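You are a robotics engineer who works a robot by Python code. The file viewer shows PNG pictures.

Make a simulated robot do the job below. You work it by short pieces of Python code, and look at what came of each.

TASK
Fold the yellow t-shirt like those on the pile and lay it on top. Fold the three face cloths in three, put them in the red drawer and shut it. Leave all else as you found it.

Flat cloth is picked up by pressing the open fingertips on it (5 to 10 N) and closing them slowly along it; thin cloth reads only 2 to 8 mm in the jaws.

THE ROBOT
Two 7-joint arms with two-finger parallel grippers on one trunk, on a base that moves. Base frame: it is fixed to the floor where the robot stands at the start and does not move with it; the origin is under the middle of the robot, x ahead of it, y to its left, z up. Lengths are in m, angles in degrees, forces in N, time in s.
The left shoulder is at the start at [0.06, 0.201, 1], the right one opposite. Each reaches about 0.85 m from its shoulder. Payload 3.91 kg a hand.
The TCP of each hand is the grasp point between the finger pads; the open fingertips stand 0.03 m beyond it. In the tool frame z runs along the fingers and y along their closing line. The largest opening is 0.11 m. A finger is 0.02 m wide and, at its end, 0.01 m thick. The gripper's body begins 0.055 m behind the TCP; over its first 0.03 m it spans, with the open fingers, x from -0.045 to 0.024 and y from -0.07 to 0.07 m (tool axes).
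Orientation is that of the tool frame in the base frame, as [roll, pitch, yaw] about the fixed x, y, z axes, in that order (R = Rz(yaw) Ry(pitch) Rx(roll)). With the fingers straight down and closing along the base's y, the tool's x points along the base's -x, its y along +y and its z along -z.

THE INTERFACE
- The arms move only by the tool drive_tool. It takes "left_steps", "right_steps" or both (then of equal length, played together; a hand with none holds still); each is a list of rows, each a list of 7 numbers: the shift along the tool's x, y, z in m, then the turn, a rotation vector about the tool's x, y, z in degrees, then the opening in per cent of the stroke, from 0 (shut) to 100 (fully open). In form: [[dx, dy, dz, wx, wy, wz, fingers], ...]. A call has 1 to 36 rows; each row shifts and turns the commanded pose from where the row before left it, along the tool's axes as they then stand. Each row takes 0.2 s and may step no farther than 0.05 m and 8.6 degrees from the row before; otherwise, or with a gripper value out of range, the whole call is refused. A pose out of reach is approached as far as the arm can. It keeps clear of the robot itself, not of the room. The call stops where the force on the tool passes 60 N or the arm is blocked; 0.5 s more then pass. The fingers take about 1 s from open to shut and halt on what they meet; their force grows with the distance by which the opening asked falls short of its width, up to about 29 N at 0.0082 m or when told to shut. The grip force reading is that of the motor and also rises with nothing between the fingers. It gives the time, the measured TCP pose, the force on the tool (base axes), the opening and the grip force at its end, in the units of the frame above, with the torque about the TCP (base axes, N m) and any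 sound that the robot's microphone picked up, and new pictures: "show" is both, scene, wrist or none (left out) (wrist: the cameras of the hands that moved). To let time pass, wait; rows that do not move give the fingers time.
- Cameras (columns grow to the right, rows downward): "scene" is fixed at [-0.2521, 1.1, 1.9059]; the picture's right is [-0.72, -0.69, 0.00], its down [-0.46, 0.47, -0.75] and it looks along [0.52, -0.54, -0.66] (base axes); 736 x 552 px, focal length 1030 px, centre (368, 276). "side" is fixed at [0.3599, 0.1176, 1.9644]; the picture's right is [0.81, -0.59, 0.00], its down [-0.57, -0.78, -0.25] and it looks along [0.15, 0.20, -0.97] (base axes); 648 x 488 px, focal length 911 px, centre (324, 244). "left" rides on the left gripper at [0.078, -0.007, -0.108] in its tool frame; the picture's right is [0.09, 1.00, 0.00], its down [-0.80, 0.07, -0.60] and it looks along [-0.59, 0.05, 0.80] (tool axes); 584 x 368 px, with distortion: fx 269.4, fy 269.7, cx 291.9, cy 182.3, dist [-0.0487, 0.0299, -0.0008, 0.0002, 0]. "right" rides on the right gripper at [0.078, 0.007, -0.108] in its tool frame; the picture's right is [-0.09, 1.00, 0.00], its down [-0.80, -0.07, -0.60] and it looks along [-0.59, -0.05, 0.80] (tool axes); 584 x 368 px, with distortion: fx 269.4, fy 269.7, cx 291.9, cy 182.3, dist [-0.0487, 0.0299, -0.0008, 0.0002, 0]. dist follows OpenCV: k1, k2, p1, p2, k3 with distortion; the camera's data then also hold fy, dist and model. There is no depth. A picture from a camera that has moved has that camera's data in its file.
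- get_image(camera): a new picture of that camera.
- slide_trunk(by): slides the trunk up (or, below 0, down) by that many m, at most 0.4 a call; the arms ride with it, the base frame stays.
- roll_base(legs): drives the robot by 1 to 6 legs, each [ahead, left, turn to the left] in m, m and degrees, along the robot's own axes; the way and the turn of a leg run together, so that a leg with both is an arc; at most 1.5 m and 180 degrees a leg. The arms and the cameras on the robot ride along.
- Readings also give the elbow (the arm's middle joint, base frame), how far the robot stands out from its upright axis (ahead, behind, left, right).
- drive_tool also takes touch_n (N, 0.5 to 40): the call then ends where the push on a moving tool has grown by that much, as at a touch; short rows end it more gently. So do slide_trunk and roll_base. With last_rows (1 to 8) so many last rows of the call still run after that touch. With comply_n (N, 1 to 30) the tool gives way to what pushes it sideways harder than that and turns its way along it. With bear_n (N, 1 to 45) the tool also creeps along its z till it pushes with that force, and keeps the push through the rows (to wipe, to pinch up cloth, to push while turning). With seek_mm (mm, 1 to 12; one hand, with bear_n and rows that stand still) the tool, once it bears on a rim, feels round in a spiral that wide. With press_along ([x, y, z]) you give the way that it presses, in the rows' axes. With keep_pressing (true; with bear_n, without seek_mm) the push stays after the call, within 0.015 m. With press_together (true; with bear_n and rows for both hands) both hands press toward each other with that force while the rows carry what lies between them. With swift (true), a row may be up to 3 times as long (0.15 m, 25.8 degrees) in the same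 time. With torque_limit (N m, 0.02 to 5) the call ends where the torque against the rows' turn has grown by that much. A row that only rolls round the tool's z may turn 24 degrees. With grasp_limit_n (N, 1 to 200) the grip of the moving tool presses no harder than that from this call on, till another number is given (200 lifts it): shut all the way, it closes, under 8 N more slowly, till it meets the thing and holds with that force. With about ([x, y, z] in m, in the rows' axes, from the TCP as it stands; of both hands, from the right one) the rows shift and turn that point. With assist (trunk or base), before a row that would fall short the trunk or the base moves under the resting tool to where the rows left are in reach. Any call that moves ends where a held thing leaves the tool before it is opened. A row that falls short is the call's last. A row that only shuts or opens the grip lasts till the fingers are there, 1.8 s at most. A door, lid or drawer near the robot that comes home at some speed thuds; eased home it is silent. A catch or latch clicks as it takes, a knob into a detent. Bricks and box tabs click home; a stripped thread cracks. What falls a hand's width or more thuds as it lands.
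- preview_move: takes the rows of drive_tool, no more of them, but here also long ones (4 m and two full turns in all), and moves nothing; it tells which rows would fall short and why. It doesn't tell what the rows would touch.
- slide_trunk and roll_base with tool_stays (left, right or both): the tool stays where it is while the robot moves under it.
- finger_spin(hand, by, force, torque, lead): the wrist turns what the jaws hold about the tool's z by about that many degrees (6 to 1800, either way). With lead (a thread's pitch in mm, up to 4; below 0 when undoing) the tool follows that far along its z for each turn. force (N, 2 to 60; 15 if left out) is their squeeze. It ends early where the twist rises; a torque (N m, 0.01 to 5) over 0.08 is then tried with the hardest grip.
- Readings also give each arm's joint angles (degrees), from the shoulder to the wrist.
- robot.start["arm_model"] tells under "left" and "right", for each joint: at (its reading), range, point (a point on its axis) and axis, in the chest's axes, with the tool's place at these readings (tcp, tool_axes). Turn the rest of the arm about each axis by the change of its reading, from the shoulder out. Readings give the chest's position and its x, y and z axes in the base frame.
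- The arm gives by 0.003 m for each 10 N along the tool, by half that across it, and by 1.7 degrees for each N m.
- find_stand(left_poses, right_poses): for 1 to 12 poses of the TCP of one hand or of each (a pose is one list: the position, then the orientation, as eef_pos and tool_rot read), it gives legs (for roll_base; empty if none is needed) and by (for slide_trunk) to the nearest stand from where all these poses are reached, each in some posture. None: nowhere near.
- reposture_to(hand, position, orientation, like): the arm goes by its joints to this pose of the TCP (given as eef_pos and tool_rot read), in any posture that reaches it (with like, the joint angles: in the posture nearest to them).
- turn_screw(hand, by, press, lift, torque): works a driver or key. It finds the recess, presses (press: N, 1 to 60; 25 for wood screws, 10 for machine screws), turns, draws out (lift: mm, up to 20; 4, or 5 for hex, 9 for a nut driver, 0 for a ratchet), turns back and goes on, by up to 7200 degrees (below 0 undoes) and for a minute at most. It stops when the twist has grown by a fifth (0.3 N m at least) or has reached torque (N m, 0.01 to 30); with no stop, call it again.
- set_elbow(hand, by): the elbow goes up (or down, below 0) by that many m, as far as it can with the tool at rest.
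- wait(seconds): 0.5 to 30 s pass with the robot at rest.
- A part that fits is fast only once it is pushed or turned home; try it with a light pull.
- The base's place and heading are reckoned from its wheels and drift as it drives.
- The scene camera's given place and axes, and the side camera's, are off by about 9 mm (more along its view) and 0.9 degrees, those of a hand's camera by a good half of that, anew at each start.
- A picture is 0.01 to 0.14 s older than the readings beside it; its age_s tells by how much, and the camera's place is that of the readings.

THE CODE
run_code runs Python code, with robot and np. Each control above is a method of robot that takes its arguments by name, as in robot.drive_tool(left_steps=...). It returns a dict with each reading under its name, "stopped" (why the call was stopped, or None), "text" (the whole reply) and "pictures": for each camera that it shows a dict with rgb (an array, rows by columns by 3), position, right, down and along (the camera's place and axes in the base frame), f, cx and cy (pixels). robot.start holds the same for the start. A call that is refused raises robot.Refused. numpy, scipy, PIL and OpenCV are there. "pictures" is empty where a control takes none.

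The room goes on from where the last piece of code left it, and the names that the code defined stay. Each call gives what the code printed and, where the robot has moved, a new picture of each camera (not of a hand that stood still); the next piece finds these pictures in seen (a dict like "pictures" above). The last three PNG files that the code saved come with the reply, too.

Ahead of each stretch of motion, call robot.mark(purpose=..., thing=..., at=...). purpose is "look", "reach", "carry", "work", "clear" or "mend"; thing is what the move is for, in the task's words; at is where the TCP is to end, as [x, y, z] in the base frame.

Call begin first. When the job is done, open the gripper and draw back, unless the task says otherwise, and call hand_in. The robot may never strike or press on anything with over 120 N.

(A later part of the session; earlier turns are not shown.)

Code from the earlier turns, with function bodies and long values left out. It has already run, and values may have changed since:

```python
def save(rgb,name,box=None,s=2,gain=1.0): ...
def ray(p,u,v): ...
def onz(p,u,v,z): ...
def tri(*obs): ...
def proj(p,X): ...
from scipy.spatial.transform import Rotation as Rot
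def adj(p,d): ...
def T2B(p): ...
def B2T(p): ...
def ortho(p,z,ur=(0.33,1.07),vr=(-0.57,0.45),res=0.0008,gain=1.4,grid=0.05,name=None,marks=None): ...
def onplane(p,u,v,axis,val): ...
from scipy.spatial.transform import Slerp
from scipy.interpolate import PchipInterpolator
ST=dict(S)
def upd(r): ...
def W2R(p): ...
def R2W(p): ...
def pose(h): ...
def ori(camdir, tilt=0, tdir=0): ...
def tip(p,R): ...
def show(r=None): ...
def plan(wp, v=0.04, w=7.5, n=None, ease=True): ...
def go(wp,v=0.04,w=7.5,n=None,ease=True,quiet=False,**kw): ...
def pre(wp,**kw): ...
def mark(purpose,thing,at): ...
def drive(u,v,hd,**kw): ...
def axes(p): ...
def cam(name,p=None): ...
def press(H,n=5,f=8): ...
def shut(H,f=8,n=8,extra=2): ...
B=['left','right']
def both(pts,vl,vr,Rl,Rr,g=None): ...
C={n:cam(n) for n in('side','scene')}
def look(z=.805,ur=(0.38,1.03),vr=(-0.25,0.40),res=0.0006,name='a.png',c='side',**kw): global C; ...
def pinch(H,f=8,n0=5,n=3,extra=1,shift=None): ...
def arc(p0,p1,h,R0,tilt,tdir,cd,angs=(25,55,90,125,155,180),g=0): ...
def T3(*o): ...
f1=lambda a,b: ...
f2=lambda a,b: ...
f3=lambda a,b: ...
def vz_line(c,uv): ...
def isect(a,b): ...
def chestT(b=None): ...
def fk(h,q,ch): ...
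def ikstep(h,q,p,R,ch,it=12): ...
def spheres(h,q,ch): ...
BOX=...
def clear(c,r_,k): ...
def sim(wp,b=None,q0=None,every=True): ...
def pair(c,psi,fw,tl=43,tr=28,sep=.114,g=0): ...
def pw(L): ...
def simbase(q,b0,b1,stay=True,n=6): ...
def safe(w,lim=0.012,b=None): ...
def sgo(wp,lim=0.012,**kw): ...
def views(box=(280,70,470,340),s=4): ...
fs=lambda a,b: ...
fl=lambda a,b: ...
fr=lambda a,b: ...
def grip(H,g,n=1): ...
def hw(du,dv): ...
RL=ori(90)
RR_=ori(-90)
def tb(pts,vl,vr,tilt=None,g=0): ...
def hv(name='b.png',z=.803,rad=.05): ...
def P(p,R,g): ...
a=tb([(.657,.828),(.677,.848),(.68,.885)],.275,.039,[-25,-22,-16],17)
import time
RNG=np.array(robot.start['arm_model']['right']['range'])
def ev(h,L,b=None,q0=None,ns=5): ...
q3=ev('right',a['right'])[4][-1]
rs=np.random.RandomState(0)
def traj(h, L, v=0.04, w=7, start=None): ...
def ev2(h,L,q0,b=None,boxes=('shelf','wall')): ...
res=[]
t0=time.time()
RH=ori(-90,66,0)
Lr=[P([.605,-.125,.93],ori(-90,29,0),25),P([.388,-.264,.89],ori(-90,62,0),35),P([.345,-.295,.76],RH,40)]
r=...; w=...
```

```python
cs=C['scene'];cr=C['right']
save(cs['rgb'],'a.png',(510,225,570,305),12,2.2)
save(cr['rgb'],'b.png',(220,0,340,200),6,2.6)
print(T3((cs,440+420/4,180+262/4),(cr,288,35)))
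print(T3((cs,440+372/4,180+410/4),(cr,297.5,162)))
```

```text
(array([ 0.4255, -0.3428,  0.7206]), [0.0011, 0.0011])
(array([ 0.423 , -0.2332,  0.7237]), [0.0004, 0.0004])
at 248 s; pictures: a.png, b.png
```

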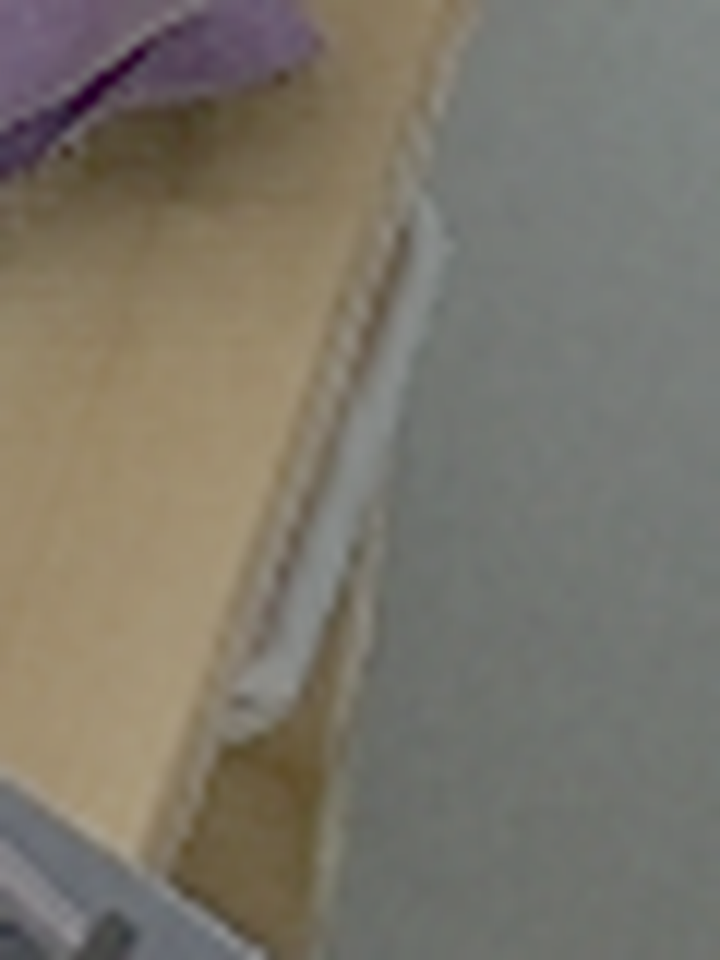

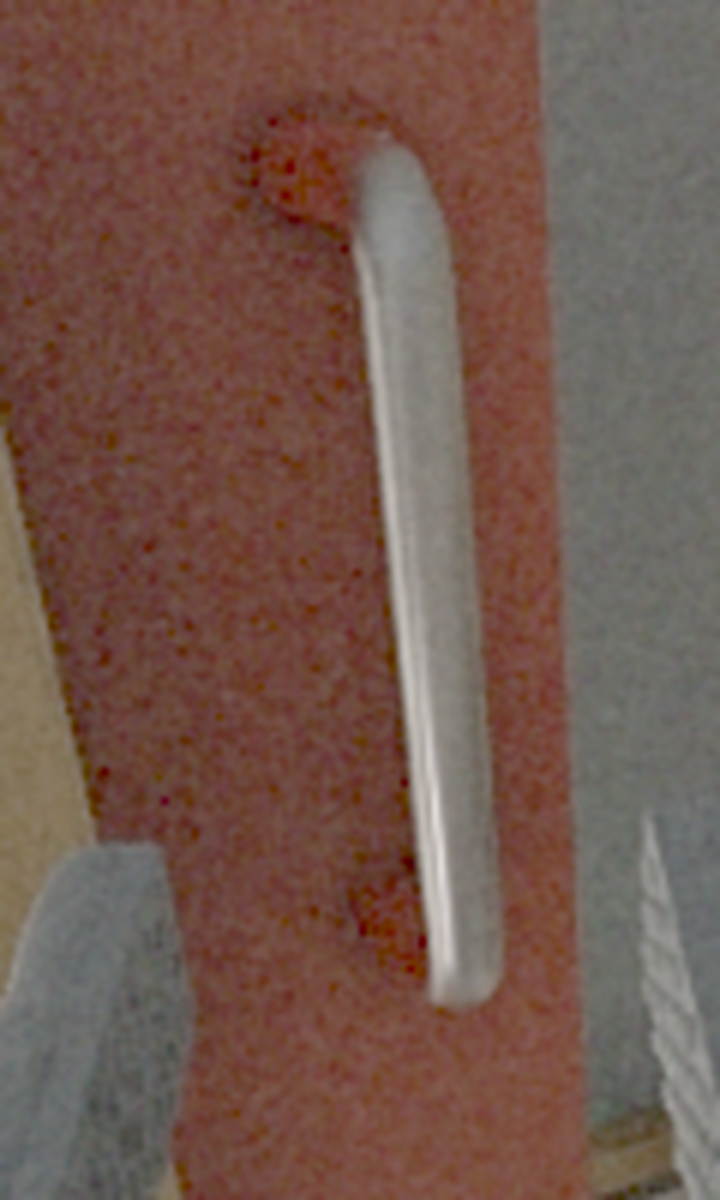

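```python
print('foot',onplane(cr,271.7,28.3,2,.722),onplane(cr,220+400/6,920/6,2,.722))
print('bar',onplane(cr,220+405/6,300/6,2,.722),onplane(cr,220+465/6,950/6,2,.722))
print('table under edge',onplane(cr,220,70,0,.418),onplane(cr,235,138,0,.418),'top edge',onplane(cr,170,50,0,.418),onplane(cr,208,160,0,.418))
for uf in(.45,.46):print('front bottom',onplane(cr,310,10,0,uf),onplane(cr,318,222,0,uf))
```

```text
foot [ 0.4584 -0.3455  0.722 ] [ 0.4566 -0.2255  0.722 ]
bar [ 0.4281 -0.3328  0.722 ] [ 0.4272 -0.2348  0.722 ]
table under edge [ 0.418  -0.3302  0.7778] [ 0.418  -0.2777  0.7784] top edge [ 0.418  -0.3476  0.8055] [ 0.418  -0.2654  0.8036]
front bottom [ 0.45   -0.3554  0.69  ] [ 0.45   -0.1112  0.6909]
front bottom [ 0.46   -0.3546  0.6849] [ 0.46   -0.0998  0.6858]
at 248 s; pictures: none, as the robot has not moved
```

```python
zt=RH.apply([0,0,1]);bar=np.array([.4255,-.29,.722]);tp=bar+.015*zt
mark('reach','red drawer',list(tip(tp,RH)))
sgo({'right':[P(bar-.025*zt,RH,27),P(tp,RH,27)]},v=.016)
grip(['right'],0)
C['right']=cam('right');save(C['right']['rgb'],'c.png',(0,0,584,300),2,1.8);show(upd(robot.wait(seconds=.5))) if False else print(ST['right_force'] if 'right_force' in ST else [k for k in ST])
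```

```text
model clearance >0.07
stopped: None | t 250.3
left tcp [0.6347 0.2752 0.9301] tip [0.6346 0.2752 0.9001] x [-0.  1. -0.] z [-0. -0. -1.] gap 0.0561 F [-0.1 -0.5 -0.2] q [-31.3, 50.3, -32.0, 76.9, 5.1, 60.8, -83.8] elb [0.36 0.31 1.29]
right tcp [ 0.4115 -0.2905  0.7285] tip [ 0.4389 -0.2906  0.7163] x [-0. -1.  0.] z [ 0.91 -0.   -0.41] gap 0.0302 F [-0.4  0.2  0. ] q [64.8, 58.5, -12.0, 116.5, -65.0, -74.5, -101.9] elb [ 0.26 -0.35  1.12]
base [0.0812 0.1527] 0.3 chest z 1.0388 out [0.61, 0.29, 0.3, 0.58]
gaps 0.0561 0.0118 grip 0.0 29.3 None
['stopped', 'text', 't', 'left_eef_pos', 'left_tool_rot', 'left_ft_force', 'left_wrist_torque', 'left_finger_gap', 'left_gripper_force', 'left_joint angles', 'left_elbow', 'right_eef_pos', 'right_tool_rot', 'right_ft_force', 'right_wrist_torque', 'right_finger_gap', 'right_gripper_force', 'right_joint angles', 'right_elbow', 'trunk travel left (down, up)', 'robot x, y, heading', 'stands out', 'chest position', 'chest axes', 'pictures', 'arm_model', "left joints allow a turn about the tool's z of", "right joints allow a turn about the tool's z of", 'left_mean force', 'right_mean force', 'stops so far', 'stopped in leg 1']
at 251 s; pictures: scene, right, side, c.png
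```

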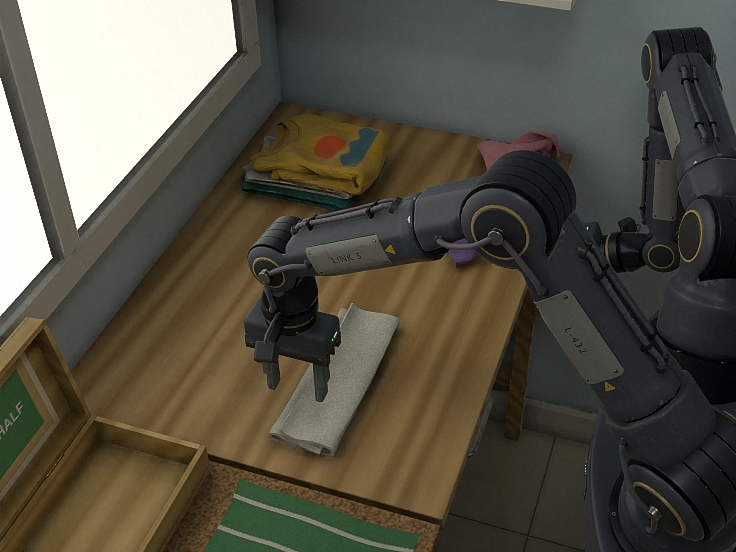

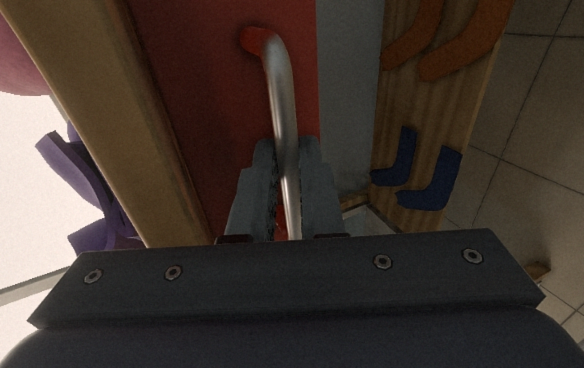

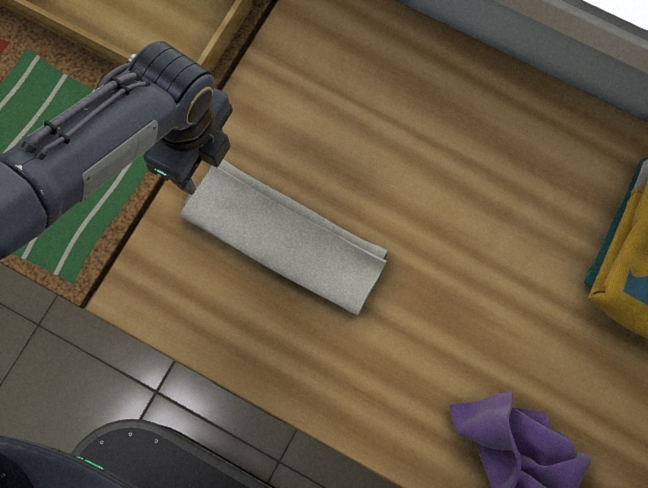

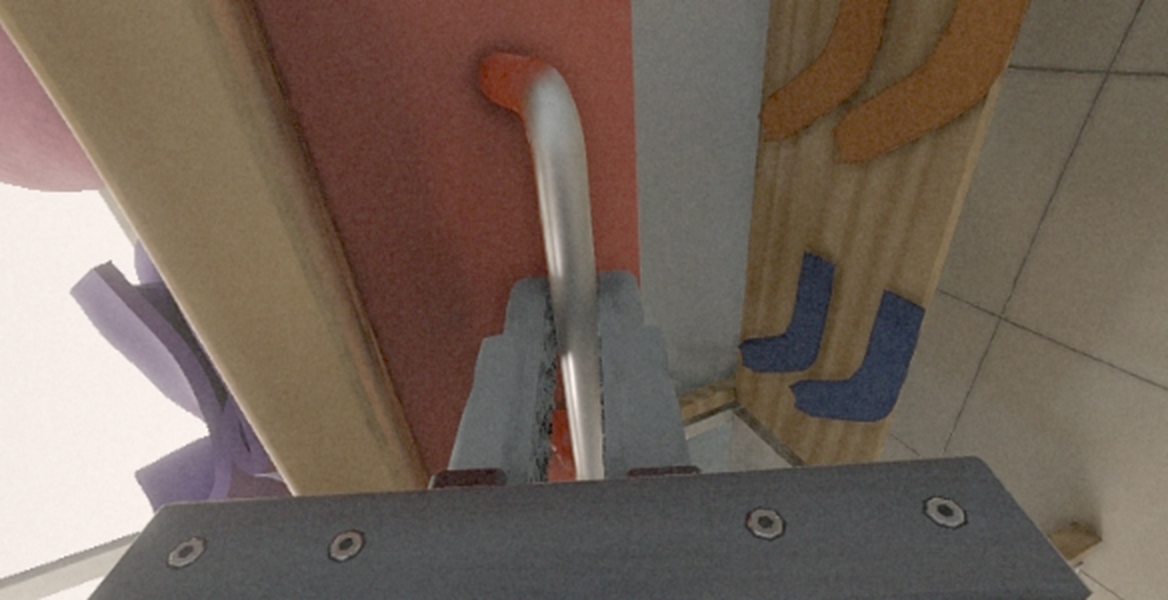

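```python
p0,R0=pose('right');print(ST['right_ft_force'])
w={'right':[(p0+[-.30,0,0],R0,0)]};sim(w)
w={'right':[(p0+[-.18,0,0],R0,0)]}
mark('work','red drawer',list(w['right'][0][0]))
r=sgo(w,v=.014,comply_n=8);print(r['text'])
look(.72,(0.10,0.60),(-0.55,0.0),0.0007)
```

```text
[-1.5, -0.2, 0.1]
0 err 0.000 {'table': (0.069, 'r', 22)} ('r', [99, 67, -34, 105, -102, -100, -107], [0.09, -0.38, 1.06])
model clearance >0.07
stopped: None | t 254.8
left tcp [0.6349 0.2752 0.93  ] tip [0.6348 0.2751 0.9   ] x [-0.  1. -0.] z [-0. -0. -1.] gap 0.0561 F [-0.  -0.3 -0.2] q [-31.2, 50.3, -32.0, 77.0, 5.1, 60.8, -83.9] elb [0.36 0.31 1.29]
right tcp [ 0.2368 -0.2919  0.7278] tip [ 0.2642 -0.292   0.7158] x [-0. -1.  0.] z [ 0.92 -0.   -0.4 ] gap 0.0118 F [ 9.3 -6.9  0.2] q [84.9, 62.4, -25.6, 115.5, -88.6, -90.6, -106.8] elb [ 0.17 -0.38  1.08]
base [0.0812 0.1527] 0.3 chest z 1.0389 out [0.61, 0.29, 0.3, 0.6]
t: 254.8
left_eef_pos: [0.4616, 0.5144, 0.93]
left_tool_rot: [-179.9, 0.1, 114.6]
left_ft_force: [0.1, -0.3, -0.2]
left_wrist_torque: [0.04, 0.02, -0.01]
left_finger_gap: 0.0561
left_gripper_force: 0.0
left_joint angles: [-31.2, 50.3, -32.0, 77.0, 5.1, 60.8, -83.9]
left_elbow: [0.2, 0.43, 1.288]
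right_eef_pos: [0.3345, -0.1667, 0.7278]
right_tool_rot: [-113.6, -0.2, -65.6]
right_ft_force: [11.3, -2.4, 0.2]
right_wrist_torque: [0.08, 0.07, -0.03]
right_finger_gap: 0.0118
right_gripper_force: 29.7
right_joint angles: [84.9, 62.4, -25.6, 115.5, -88.6, -90.6, -106.8]
right_elbow: [0.309, -0.274, 1.084]
right joints allow a turn about the tool's z of: [270.0, -60.0]
trunk travel left (down, up): [-0.483, 0.107]
robot x, y, heading: [0.0086, 0.1734, 24.8]
stands out: [0.61, 0.29, 0.3, 0.6]
chest position: [0.0091, 0.1755, 1.0389]
chest axes: [[0.9082, 0.4186, -0.002], [-0.4186, 0.9082, 0.0019], [0.0026, -0.0009, 1.0]]
stops so far: 1
at 255 s; pictures: scene, right, side, a.png
```

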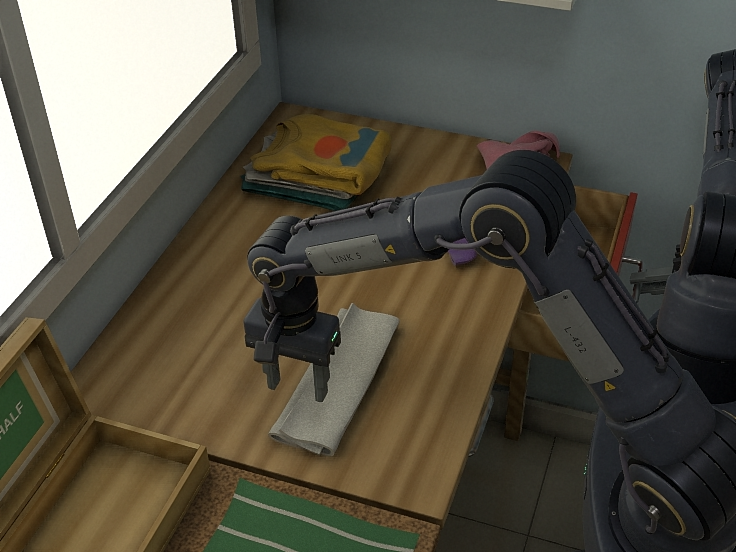

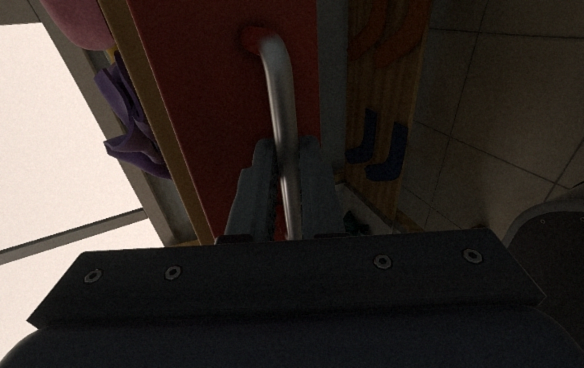

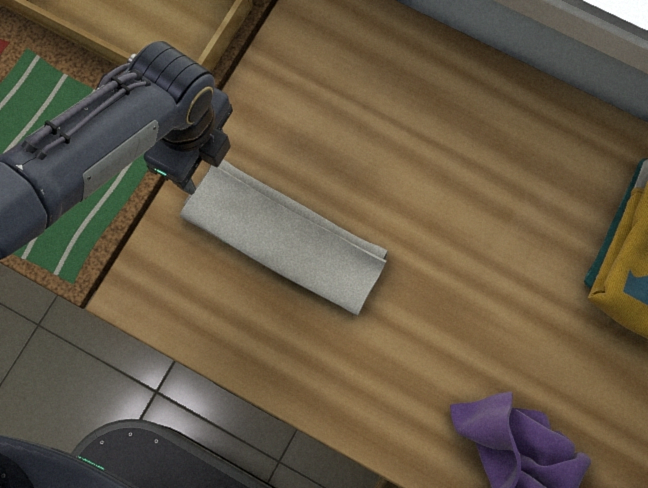

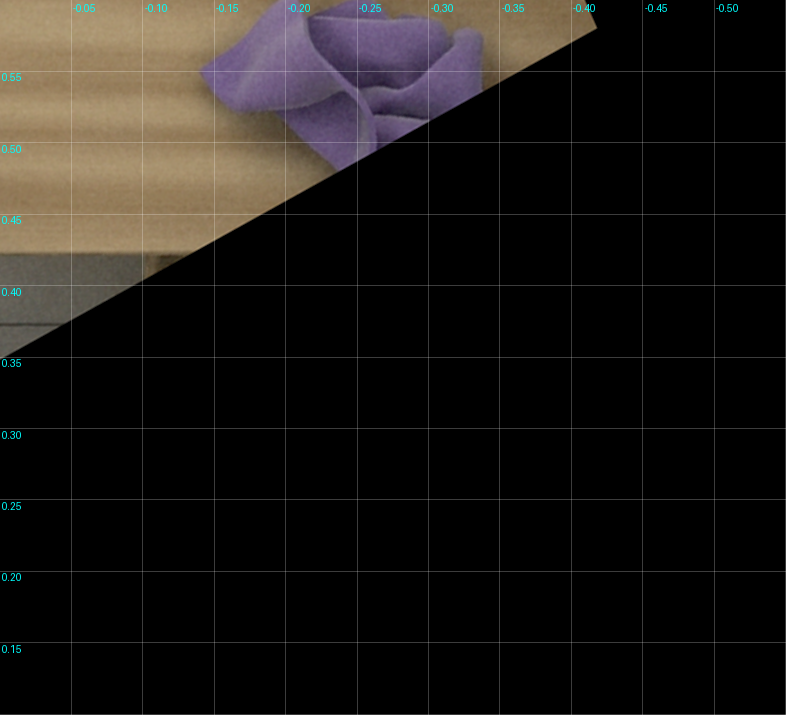

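```python
p1,R1=pose('right')
w={'right':[(p1+[-.125,-.003,0],R1,0)]}
mark('work','red drawer',list(w['right'][0][0]))
r=sgo(w,v=.006,touch_n=9,ease=False);print(r['stopped'])
C['scene']=cam('scene');save(C['scene']['rgb'],'a.png',(480,150,736,420),4,2.0)
```

```text
model clearance >0.07
stopped: None | t 260.4
left tcp [0.6349 0.2753 0.9298] tip [0.6349 0.2753 0.8998] x [-0.  1. -0.] z [-0. -0. -1.] gap 0.0561 F [ 0.1 -0.3 -0.2] q [-31.2, 50.3, -32.0, 76.8, 5.1, 60.9, -83.9] elb [0.36 0.31 1.29]
right tcp [ 0.1108 -0.2933  0.7279] tip [ 0.1383 -0.2933  0.7159] x [ 0. -1.  0.] z [ 0.92  0.   -0.4 ] gap 0.0118 F [ 9.   1.  -0.5] q [102.0, 65.5, -30.0, 103.8, -104.1, -97.7, -105.8] elb [ 0.08 -0.38  1.07]
base [0.0813 0.1528] 0.3 chest z 1.0382 out [0.61, 0.29, 0.3, 0.6]
None
at 260 s; pictures: scene, right, side, a.png
```

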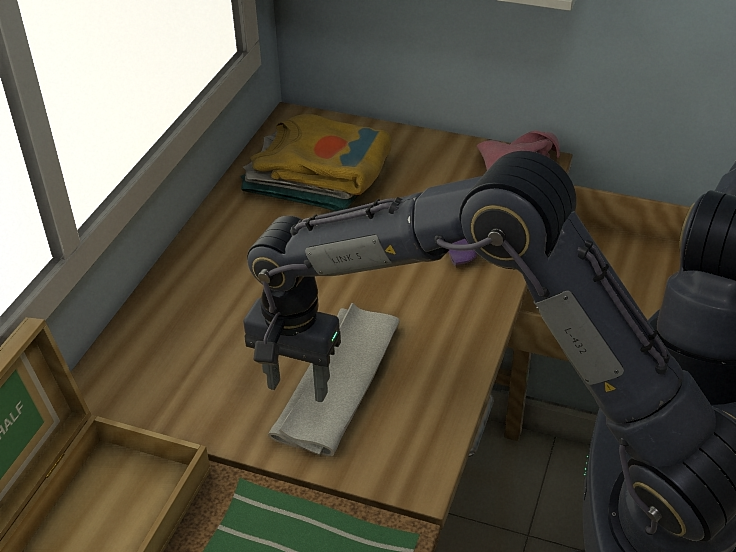

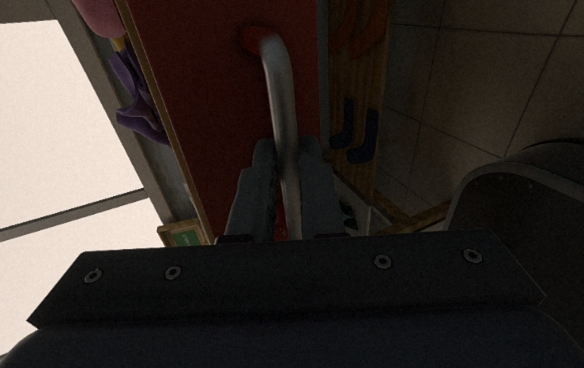

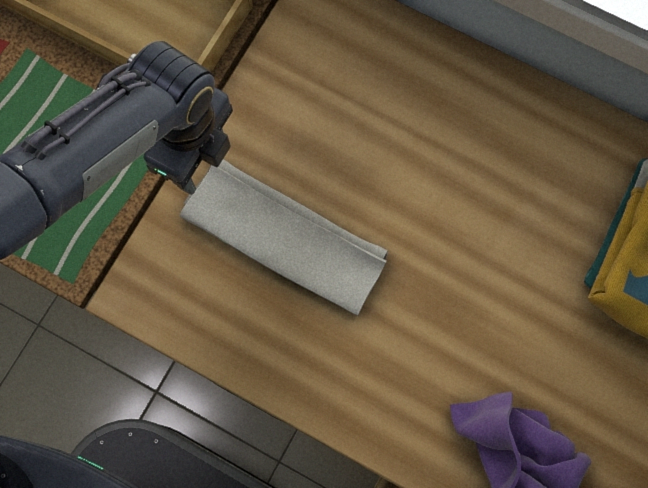

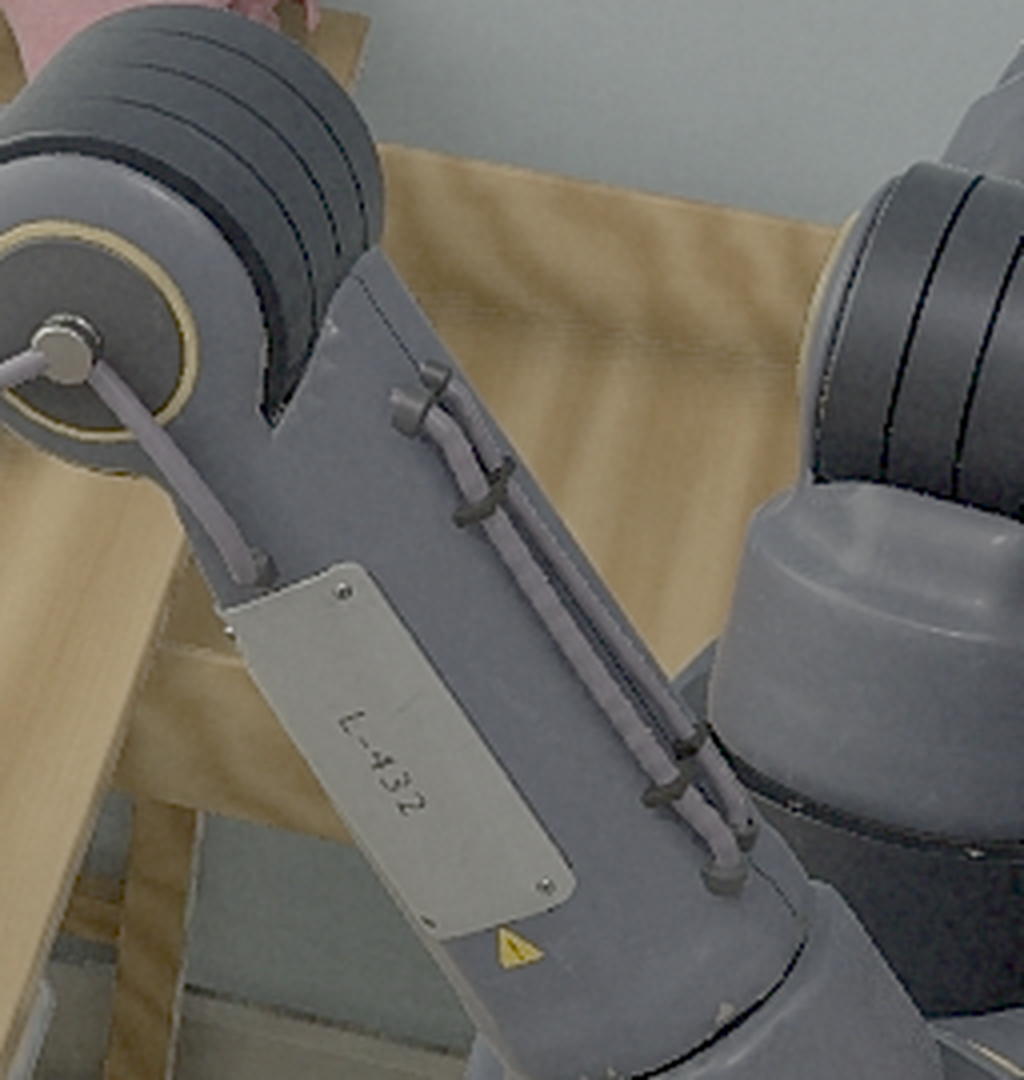

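```python
cs=C['scene']
f=lambda x,y:(480+x/4,150+y/4)
for v_ in(-.465,-.475):
    print(v_,'far wall top',onplane(cs,*f(400,147),1,v_),onplane(cs,*f(830,228),1,v_),'floor',onplane(cs,*f(450,318),1,v_),onplane(cs,*f(790,368),1,v_))
for v_ in(-.10,-.11):
    print(v_,'near wall top',onplane(cs,*f(160,650),1,v_),onplane(cs,*f(235,665),1,v_),'bottom',onplane(cs,*f(140,797),1,v_),onplane(cs,*f(350,845),1,v_))
print(onz(C['side'],388,478,.765) if True else '')
BOX['drawer']=([.155,-.48,.685],[.43,-.10,.77])
qn=ST['right_joint angles']
Lb=[P([.10,-.293,.733],RH,30),P([.105,-.30,.815],RH,35),P([.21,-.31,.855],RH,40),P([.388,-.264,.895],ori(-90,62,0),40),P([.605,-.125,.93],ori(-90,29,0),40),P([.628,.035,.875],ori(-90,4,0),40),P([.628,.048,.84],RR_,40)]
print(ev2('right',Lb,qn));sim({'right':Lb})
```

```text
-0.465 far wall top [ 0.3917 -0.465   0.7725] [ 0.1984 -0.465   0.7727] floor [ 0.3568 -0.465   0.6808] [ 0.2012 -0.465   0.6909]
-0.475 far wall top [ 0.3927 -0.475   0.7653] [ 0.1982 -0.475   0.7654] floor [ 0.3576 -0.475   0.673 ] [ 0.201  -0.475   0.6831]
-0.1 near wall top [ 0.4184 -0.1     0.7727] [ 0.3882 -0.1     0.7737] bottom [ 0.4198 -0.1     0.689 ] [ 0.3326 -0.1     0.6897]
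-0.11 near wall top [ 0.42   -0.11    0.7633] [ 0.3895 -0.11    0.7643] bottom [ 0.4213 -0.11    0.6789] [ 0.3334 -0.11    0.6796]
[0.4301 0.0762 0.765 ]
(np.float64(302.4090933004808), np.float64(0.07756649864878495), np.float64(10.203192995706601), np.float64(0.0001364735266420147), np.float64(14.213644770138046), np.float64(0.9013448688878811), array([ -3.,  52.,  14.,  80., -37.,  59., -55.]))
0 err 0.000 {'drawer': (0.036, 'r', 27)} ('r', [106, 64, -33, 101, -108, -101, -105], [0.06, -0.37, 1.07])
1 err 0.000 {'drawer': (0.067, 'r', 27)} ('r', [103, 51, -38, 109, -114, -105, -102], [0.08, -0.36, 1.15])
2 err 0.000 {'drawer': (0.067, 'r', 27)} ('r', [88, 37, -37, 123, -107, -96, -94], [0.15, -0.33, 1.22])
3 err 0.000 {} ('r', [55, 16, -27, 140, -82, -65, -84], [0.2, -0.23, 1.32])
4 err 0.000 {} ('r', [-9, 20, -19, 111, -23, 20, -82], [0.26, -0.14, 1.34])
5 err 0.000 {} ('r', [-20, 46, -13, 84, -15, 51, -70], [0.37, -0.05, 1.29])
6 err 0.000 {} ('r', [-19, 52, -12, 80, -13, 53, -70], [0.39, -0.04, 1.26])
at 260 s; pictures: none, as the robot has not moved
```

```python
mark('clear','red drawer',list(Lb[1][0]))
grip(['right'],30)
mark('reach','white face cloth',[.628,.048,.865])
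Lb[-1]=P([.628,.048,.835],RR_,40)
pl=pose('left')
Ll=[(pl[0],pl[1],50)]*5+[P([.633,.275,.875],RL,43),P([.631,.274,.835],RL,40)]
sgo({'left':Ll,'right':Lb},v=.04,w=7)
hv(z=.812,rad=.07);look(.81,(0.45,0.80),(-0.05,0.36),0.0005)
```

```text
gaps 0.0561 0.0328 grip 0.1 0.0 None
model clearance >0.07
stopped: None | t 268.5
left tcp [0.6314 0.2737 0.8649] tip [0.6314 0.2737 0.8349] x [-0.  1. -0.] z [-0. -0. -1.] gap 0.0451 F [ 0.2  0.2 -0.2] q [-28.5, 55.5, -29.7, 80.2, 5.6, 51.9, -83.9] elb [0.38 0.3  1.26]
right tcp [0.6254 0.0461 0.8646] tip [0.6254 0.0461 0.8346] x [-0. -1. -0.] z [-0.  0. -1.] gap 0.0428 F [-0.3  0.  -0.2] q [-3.3, 51.7, 12.5, 81.9, -35.9, 57.1, -55.5] elb [ 0.41 -0.1   1.24]
base [0.0812 0.1527] 0.3 chest z 1.038 out [0.61, 0.29, 0.3, 0.33]
at 269 s; pictures: scene, right, left, side, b.png, a.png
```

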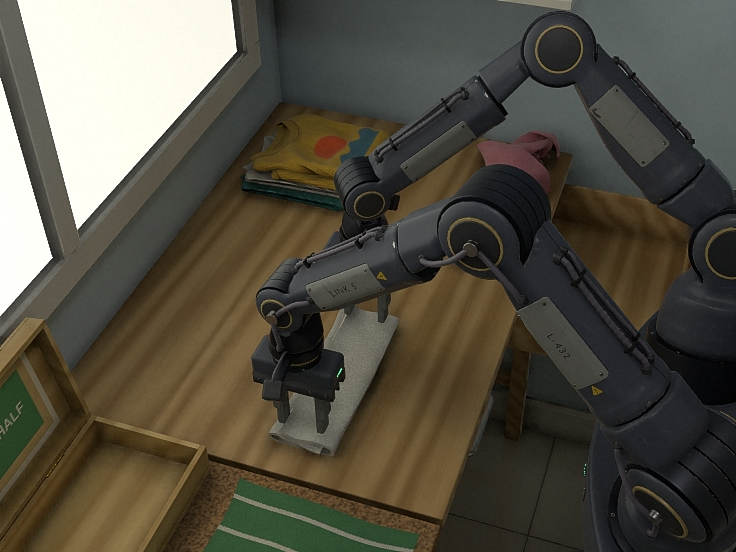

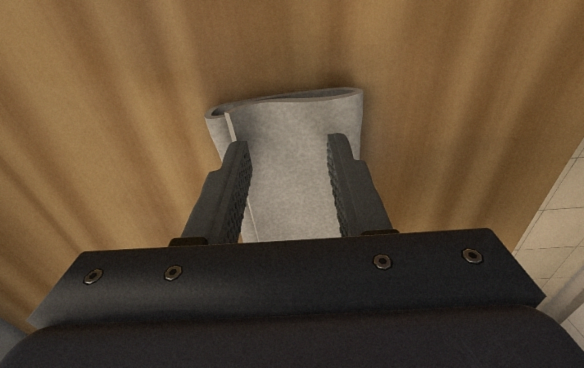

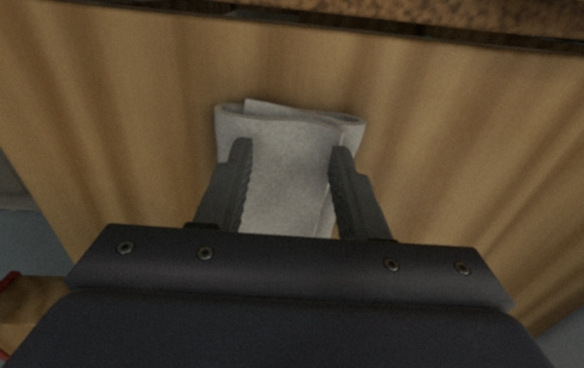

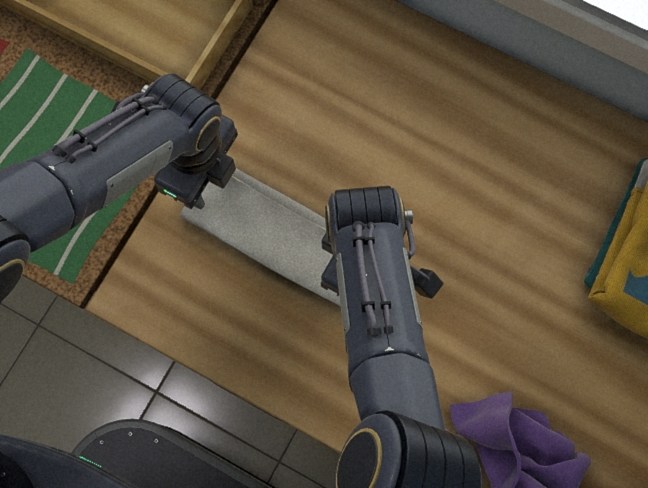

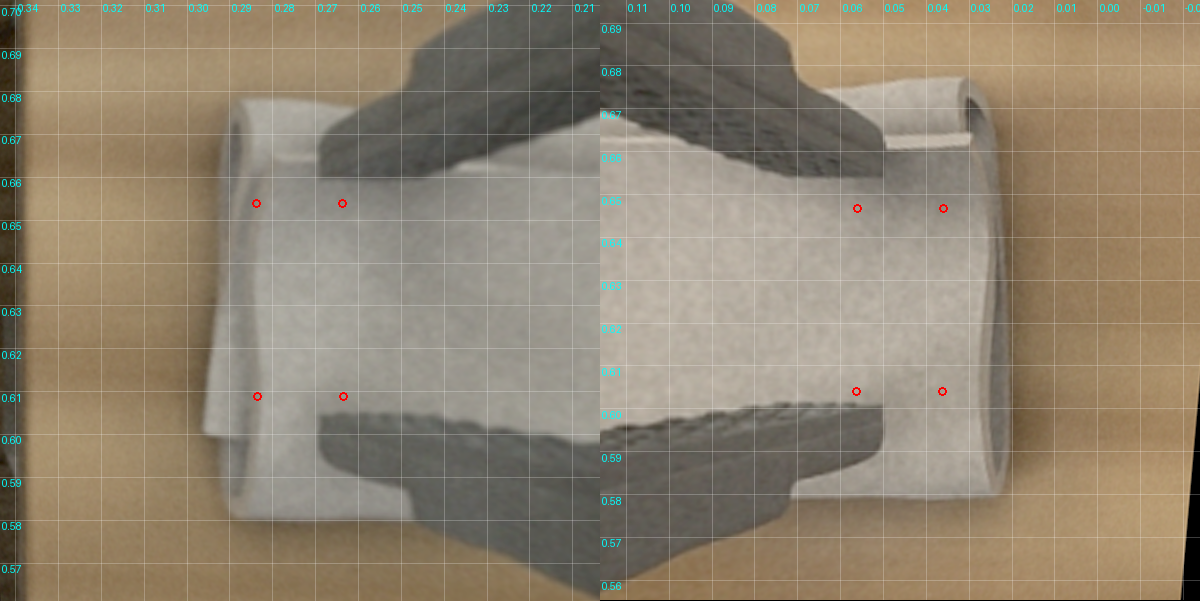

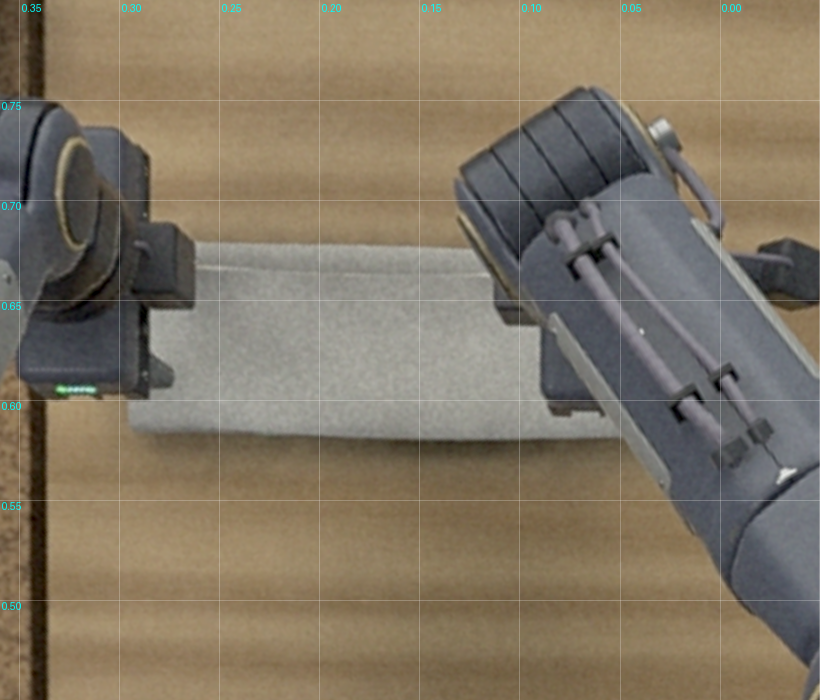

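```python
mark('reach','white face cloth',[.629,.158,.84])
go({'left':[P([.631,.268,.813],RL,40)],'right':[P([.627,.049,.813],RR_,40)]},v=.012,quiet=True)
pinch(B,8,5,4)
C['left']=cam('left');C['right']=cam('right')
save(C['left']['rgb'],'b.png',(150,40,440,240),4,1.6);save(C['right']['rgb'],'c.png',(150,40,440,240),4,1.4)
```

```text
stopped: None | t 273.5
left tcp [0.6307 0.2682 0.8394] tip [0.6307 0.2681 0.8094] x [ 0.01  1.   -0.  ] z [ 0. -0. -1.] gap 0.012 F [-1.1 -0.7  7. ] q [-27.4, 58.2, -28.4, 80.4, 5.7, 48.6, -83.8] elb [0.4  0.3  1.25]
right tcp [0.6277 0.0486 0.8405] tip [0.6276 0.0487 0.8105] x [-0. -1. -0.] z [-0.  0. -1.] gap 0.0132 F [0.2 1.  7.6] q [-3.1, 54.7, 11.7, 81.2, -36.7, 54.7, -55.1] elb [ 0.42 -0.1   1.23]
base [0.0812 0.1527] 0.3 chest z 1.038 out [0.61, 0.29, 0.3, 0.33]
grip 27.1 28.3
at 274 s; pictures: scene, right, left, side, b.png, c.png
```

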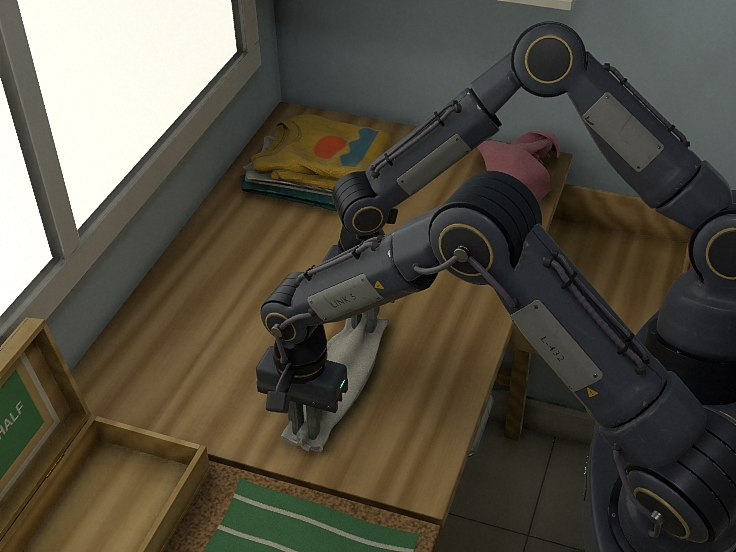

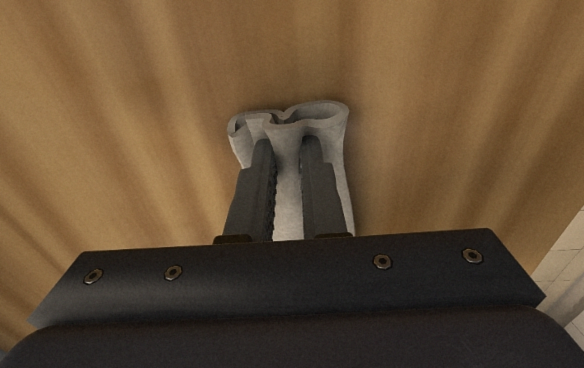

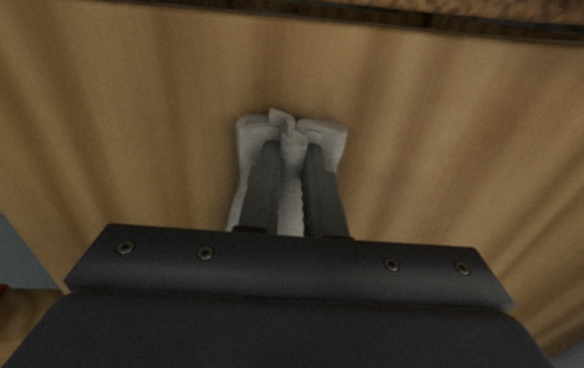

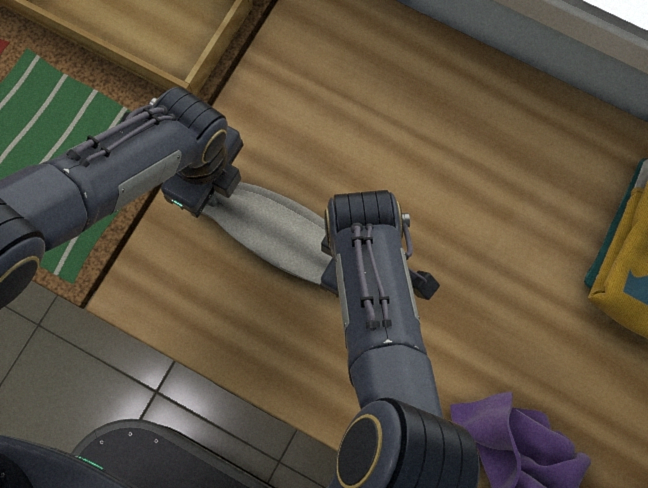

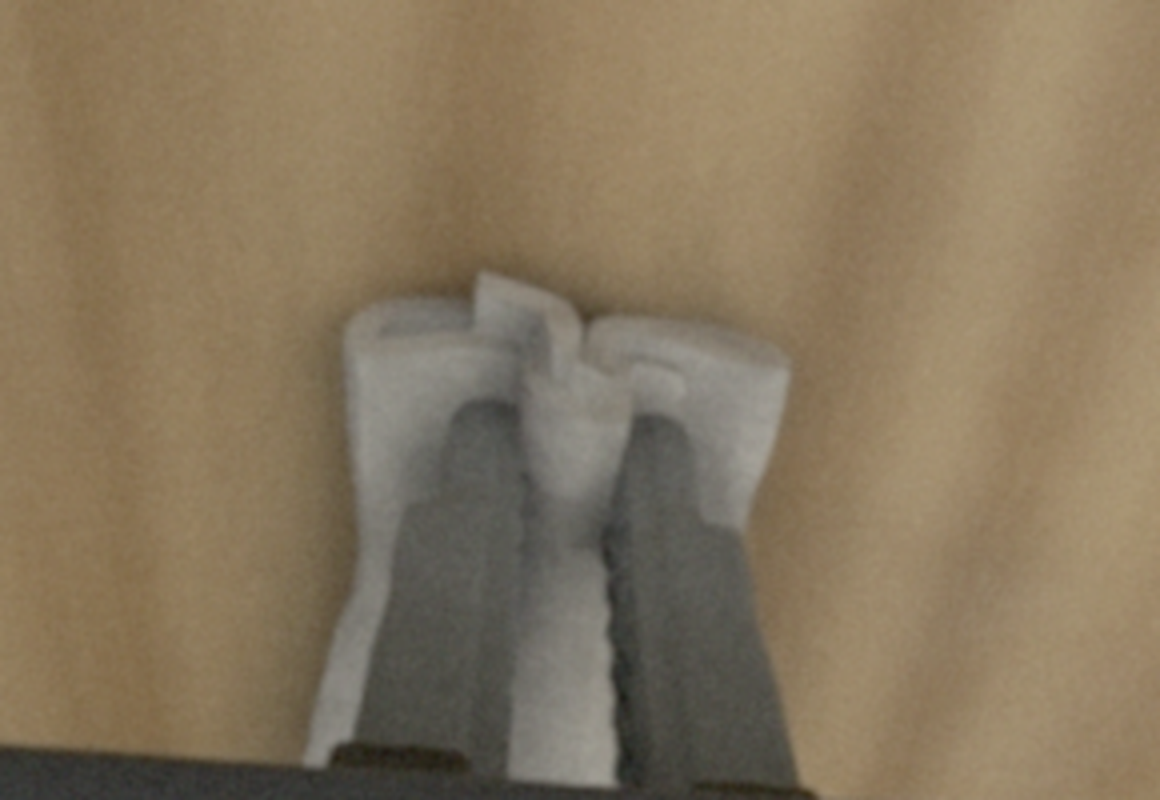

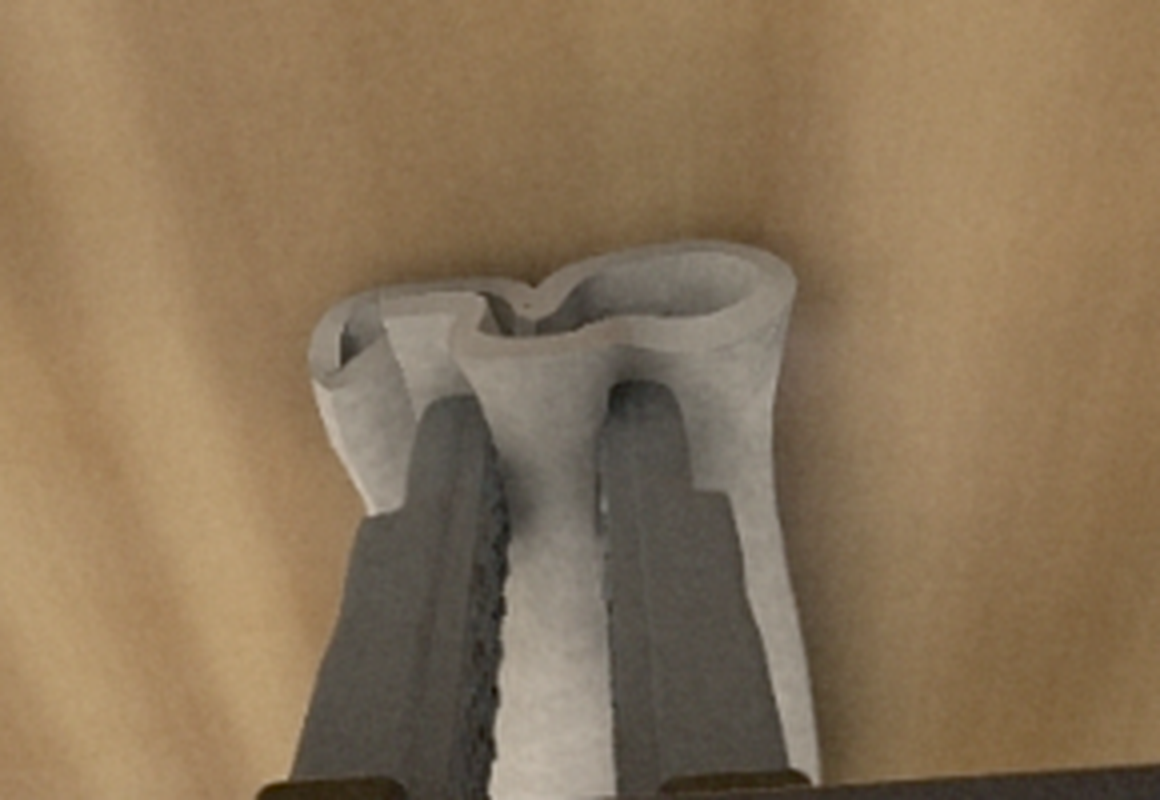

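```python
def two(pts,sep=.219,g=0):
    # pts: (u,v_centre,z[,yaw]) of the fingertips' midpoint
    out={'left':[],'right':[]}
    for q in pts:
        y=q[3] if len(q)>3 else 0;Rz=Rot.from_euler('z',y,degrees=True);d=Rz.apply([0,sep/2,0])
        out['left'].append(P(np.array(q[:3])+d,Rz*RL,g));out['right'].append(P(np.array(q[:3])-d,Rz*RR_,g))
    return out
w=two([(.625,.155,.86),(.52,.06,.89),(.41,-.08,.89),(.35,-.22,.865),(.335,-.272,.82),(.335,-.272,.705)])
sim(w);pre(w,v=.025)
```

```text
0 err 0.000 {} ('l', [-31, 53, -30, 80, 5, 55, -82], [0.37, 0.3, 1.28]) ('r', [-4, 50, 13, 81, -35, 60, -56], [0.4, -0.1, 1.25])
1 err 0.000 {} ('l', [-50, 46, -31, 97, 5, 51, -68], [0.3, 0.26, 1.32]) ('r', [7, 28, 14, 107, -34, 53, -62], [0.3, -0.17, 1.31])
2 err 0.000 {} ('l', [-70, 52, -26, 97, 10, 51, -47], [0.23, 0.19, 1.32]) ('r', [29, 9, 8, 122, -28, 46, -91], [0.19, -0.18, 1.34])
3 err 0.000 {'shelf': (0.054, 'r', 17), 'arms': (0.064, 13, 1)} ('l', [-79, 68, -22, 75, 15, 59, -33], [0.2, 0.11, 1.26]) ('r', [49, 11, -1, 113, -19, 42, -127], [0.18, -0.2, 1.33])
4 err 0.000 {'wall': (0.032, 'r', 25), 'drawer': (0.066, 'r', 27), 'arms': (0.031, 12, 0)} ('l', [-79, 79, -20, 63, 16, 60, -29], [0.2, 0.07, 1.21]) ('r', [56, 20, -2, 107, -16, 37, -137], [0.21, -0.24, 1.3])
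5 err 0.000 {'wall': (0.032, 'r', 25), 'table': (0.011, 'r', 22), 'drawer': (-0.016, 'l', 26), 'arms': (0.024, 12, 0)} ('l', [-77, 92, -19, 60, 18, 50, -30], [0.22, 0.04, 1.14]) ('r', [58, 37, -5, 104, -18, 22, -135], [0.25, -0.3, 1.23])
31 rows
every row is in reach
at 274 s; pictures: scene, side
```

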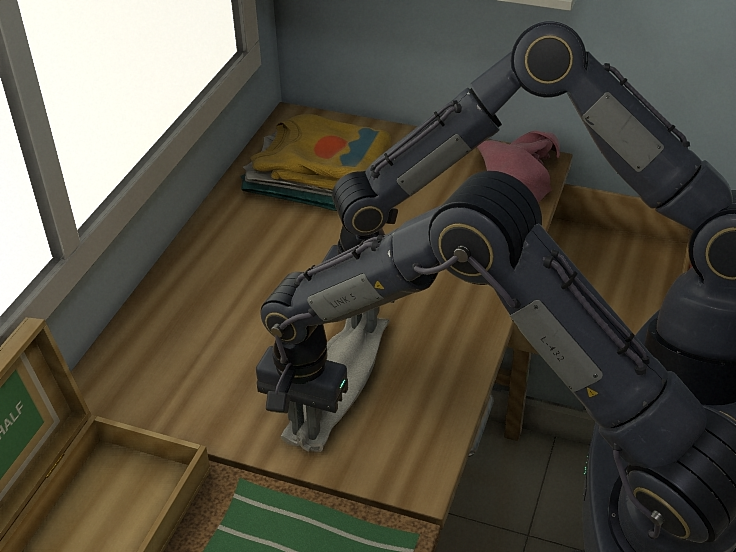

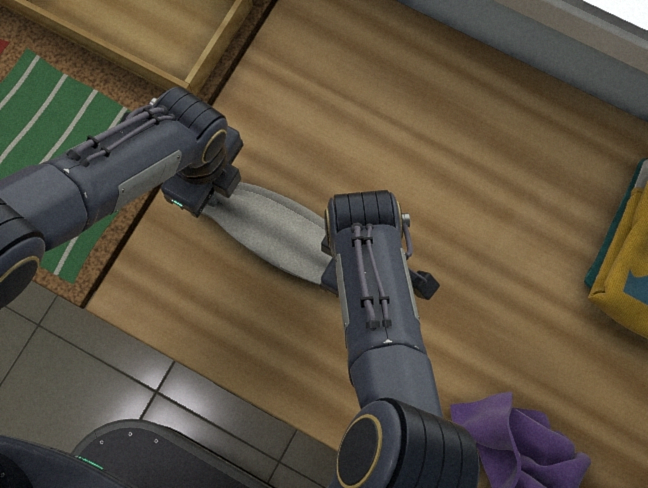

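```python
mark('carry','white face cloth',[.332,-.272,.735])
w=two([(.625,.155,.86),(.52,.06,.89),(.41,-.08,.89),(.345,-.22,.865),(.332,-.272,.80)],sep=.217)
sgo(w,v=.025)
C['scene']=cam('scene');save(C['scene']['rgb'],'a.png',(480,120,736,420),3,2.0)
hv(z=.77,rad=.11)
```

```text
model clearance 0.026
stopped: None | t 279.5
left tcp [ 0.3339 -0.1645  0.8257] tip [ 0.3339 -0.1645  0.7957] x [0. 1. 0.] z [-0.  0. -1.] gap 0.012 F [ 0.  -0.4 -0.2] q [-78.8, 81.2, -19.6, 62.8, 16.1, 57.4, -29.0] elb [0.21 0.07 1.2 ]
right tcp [ 0.332  -0.3818  0.8263] tip [ 0.332  -0.3819  0.7963] x [ 0.01 -1.    0.01] z [ 0.   -0.01 -1.  ] gap 0.0126 F [-0.1  0.2 -0.1] q [55.7, 22.8, -4.4, 107.8, -15.9, 32.7, -137.3] elb [ 0.22 -0.25  1.29]
base [0.0812 0.1527] 0.3 chest z 1.0385 out [0.31, 0.29, 0.29, 0.64]
at 280 s; pictures: scene, right, left, side, a.png, b.png
```

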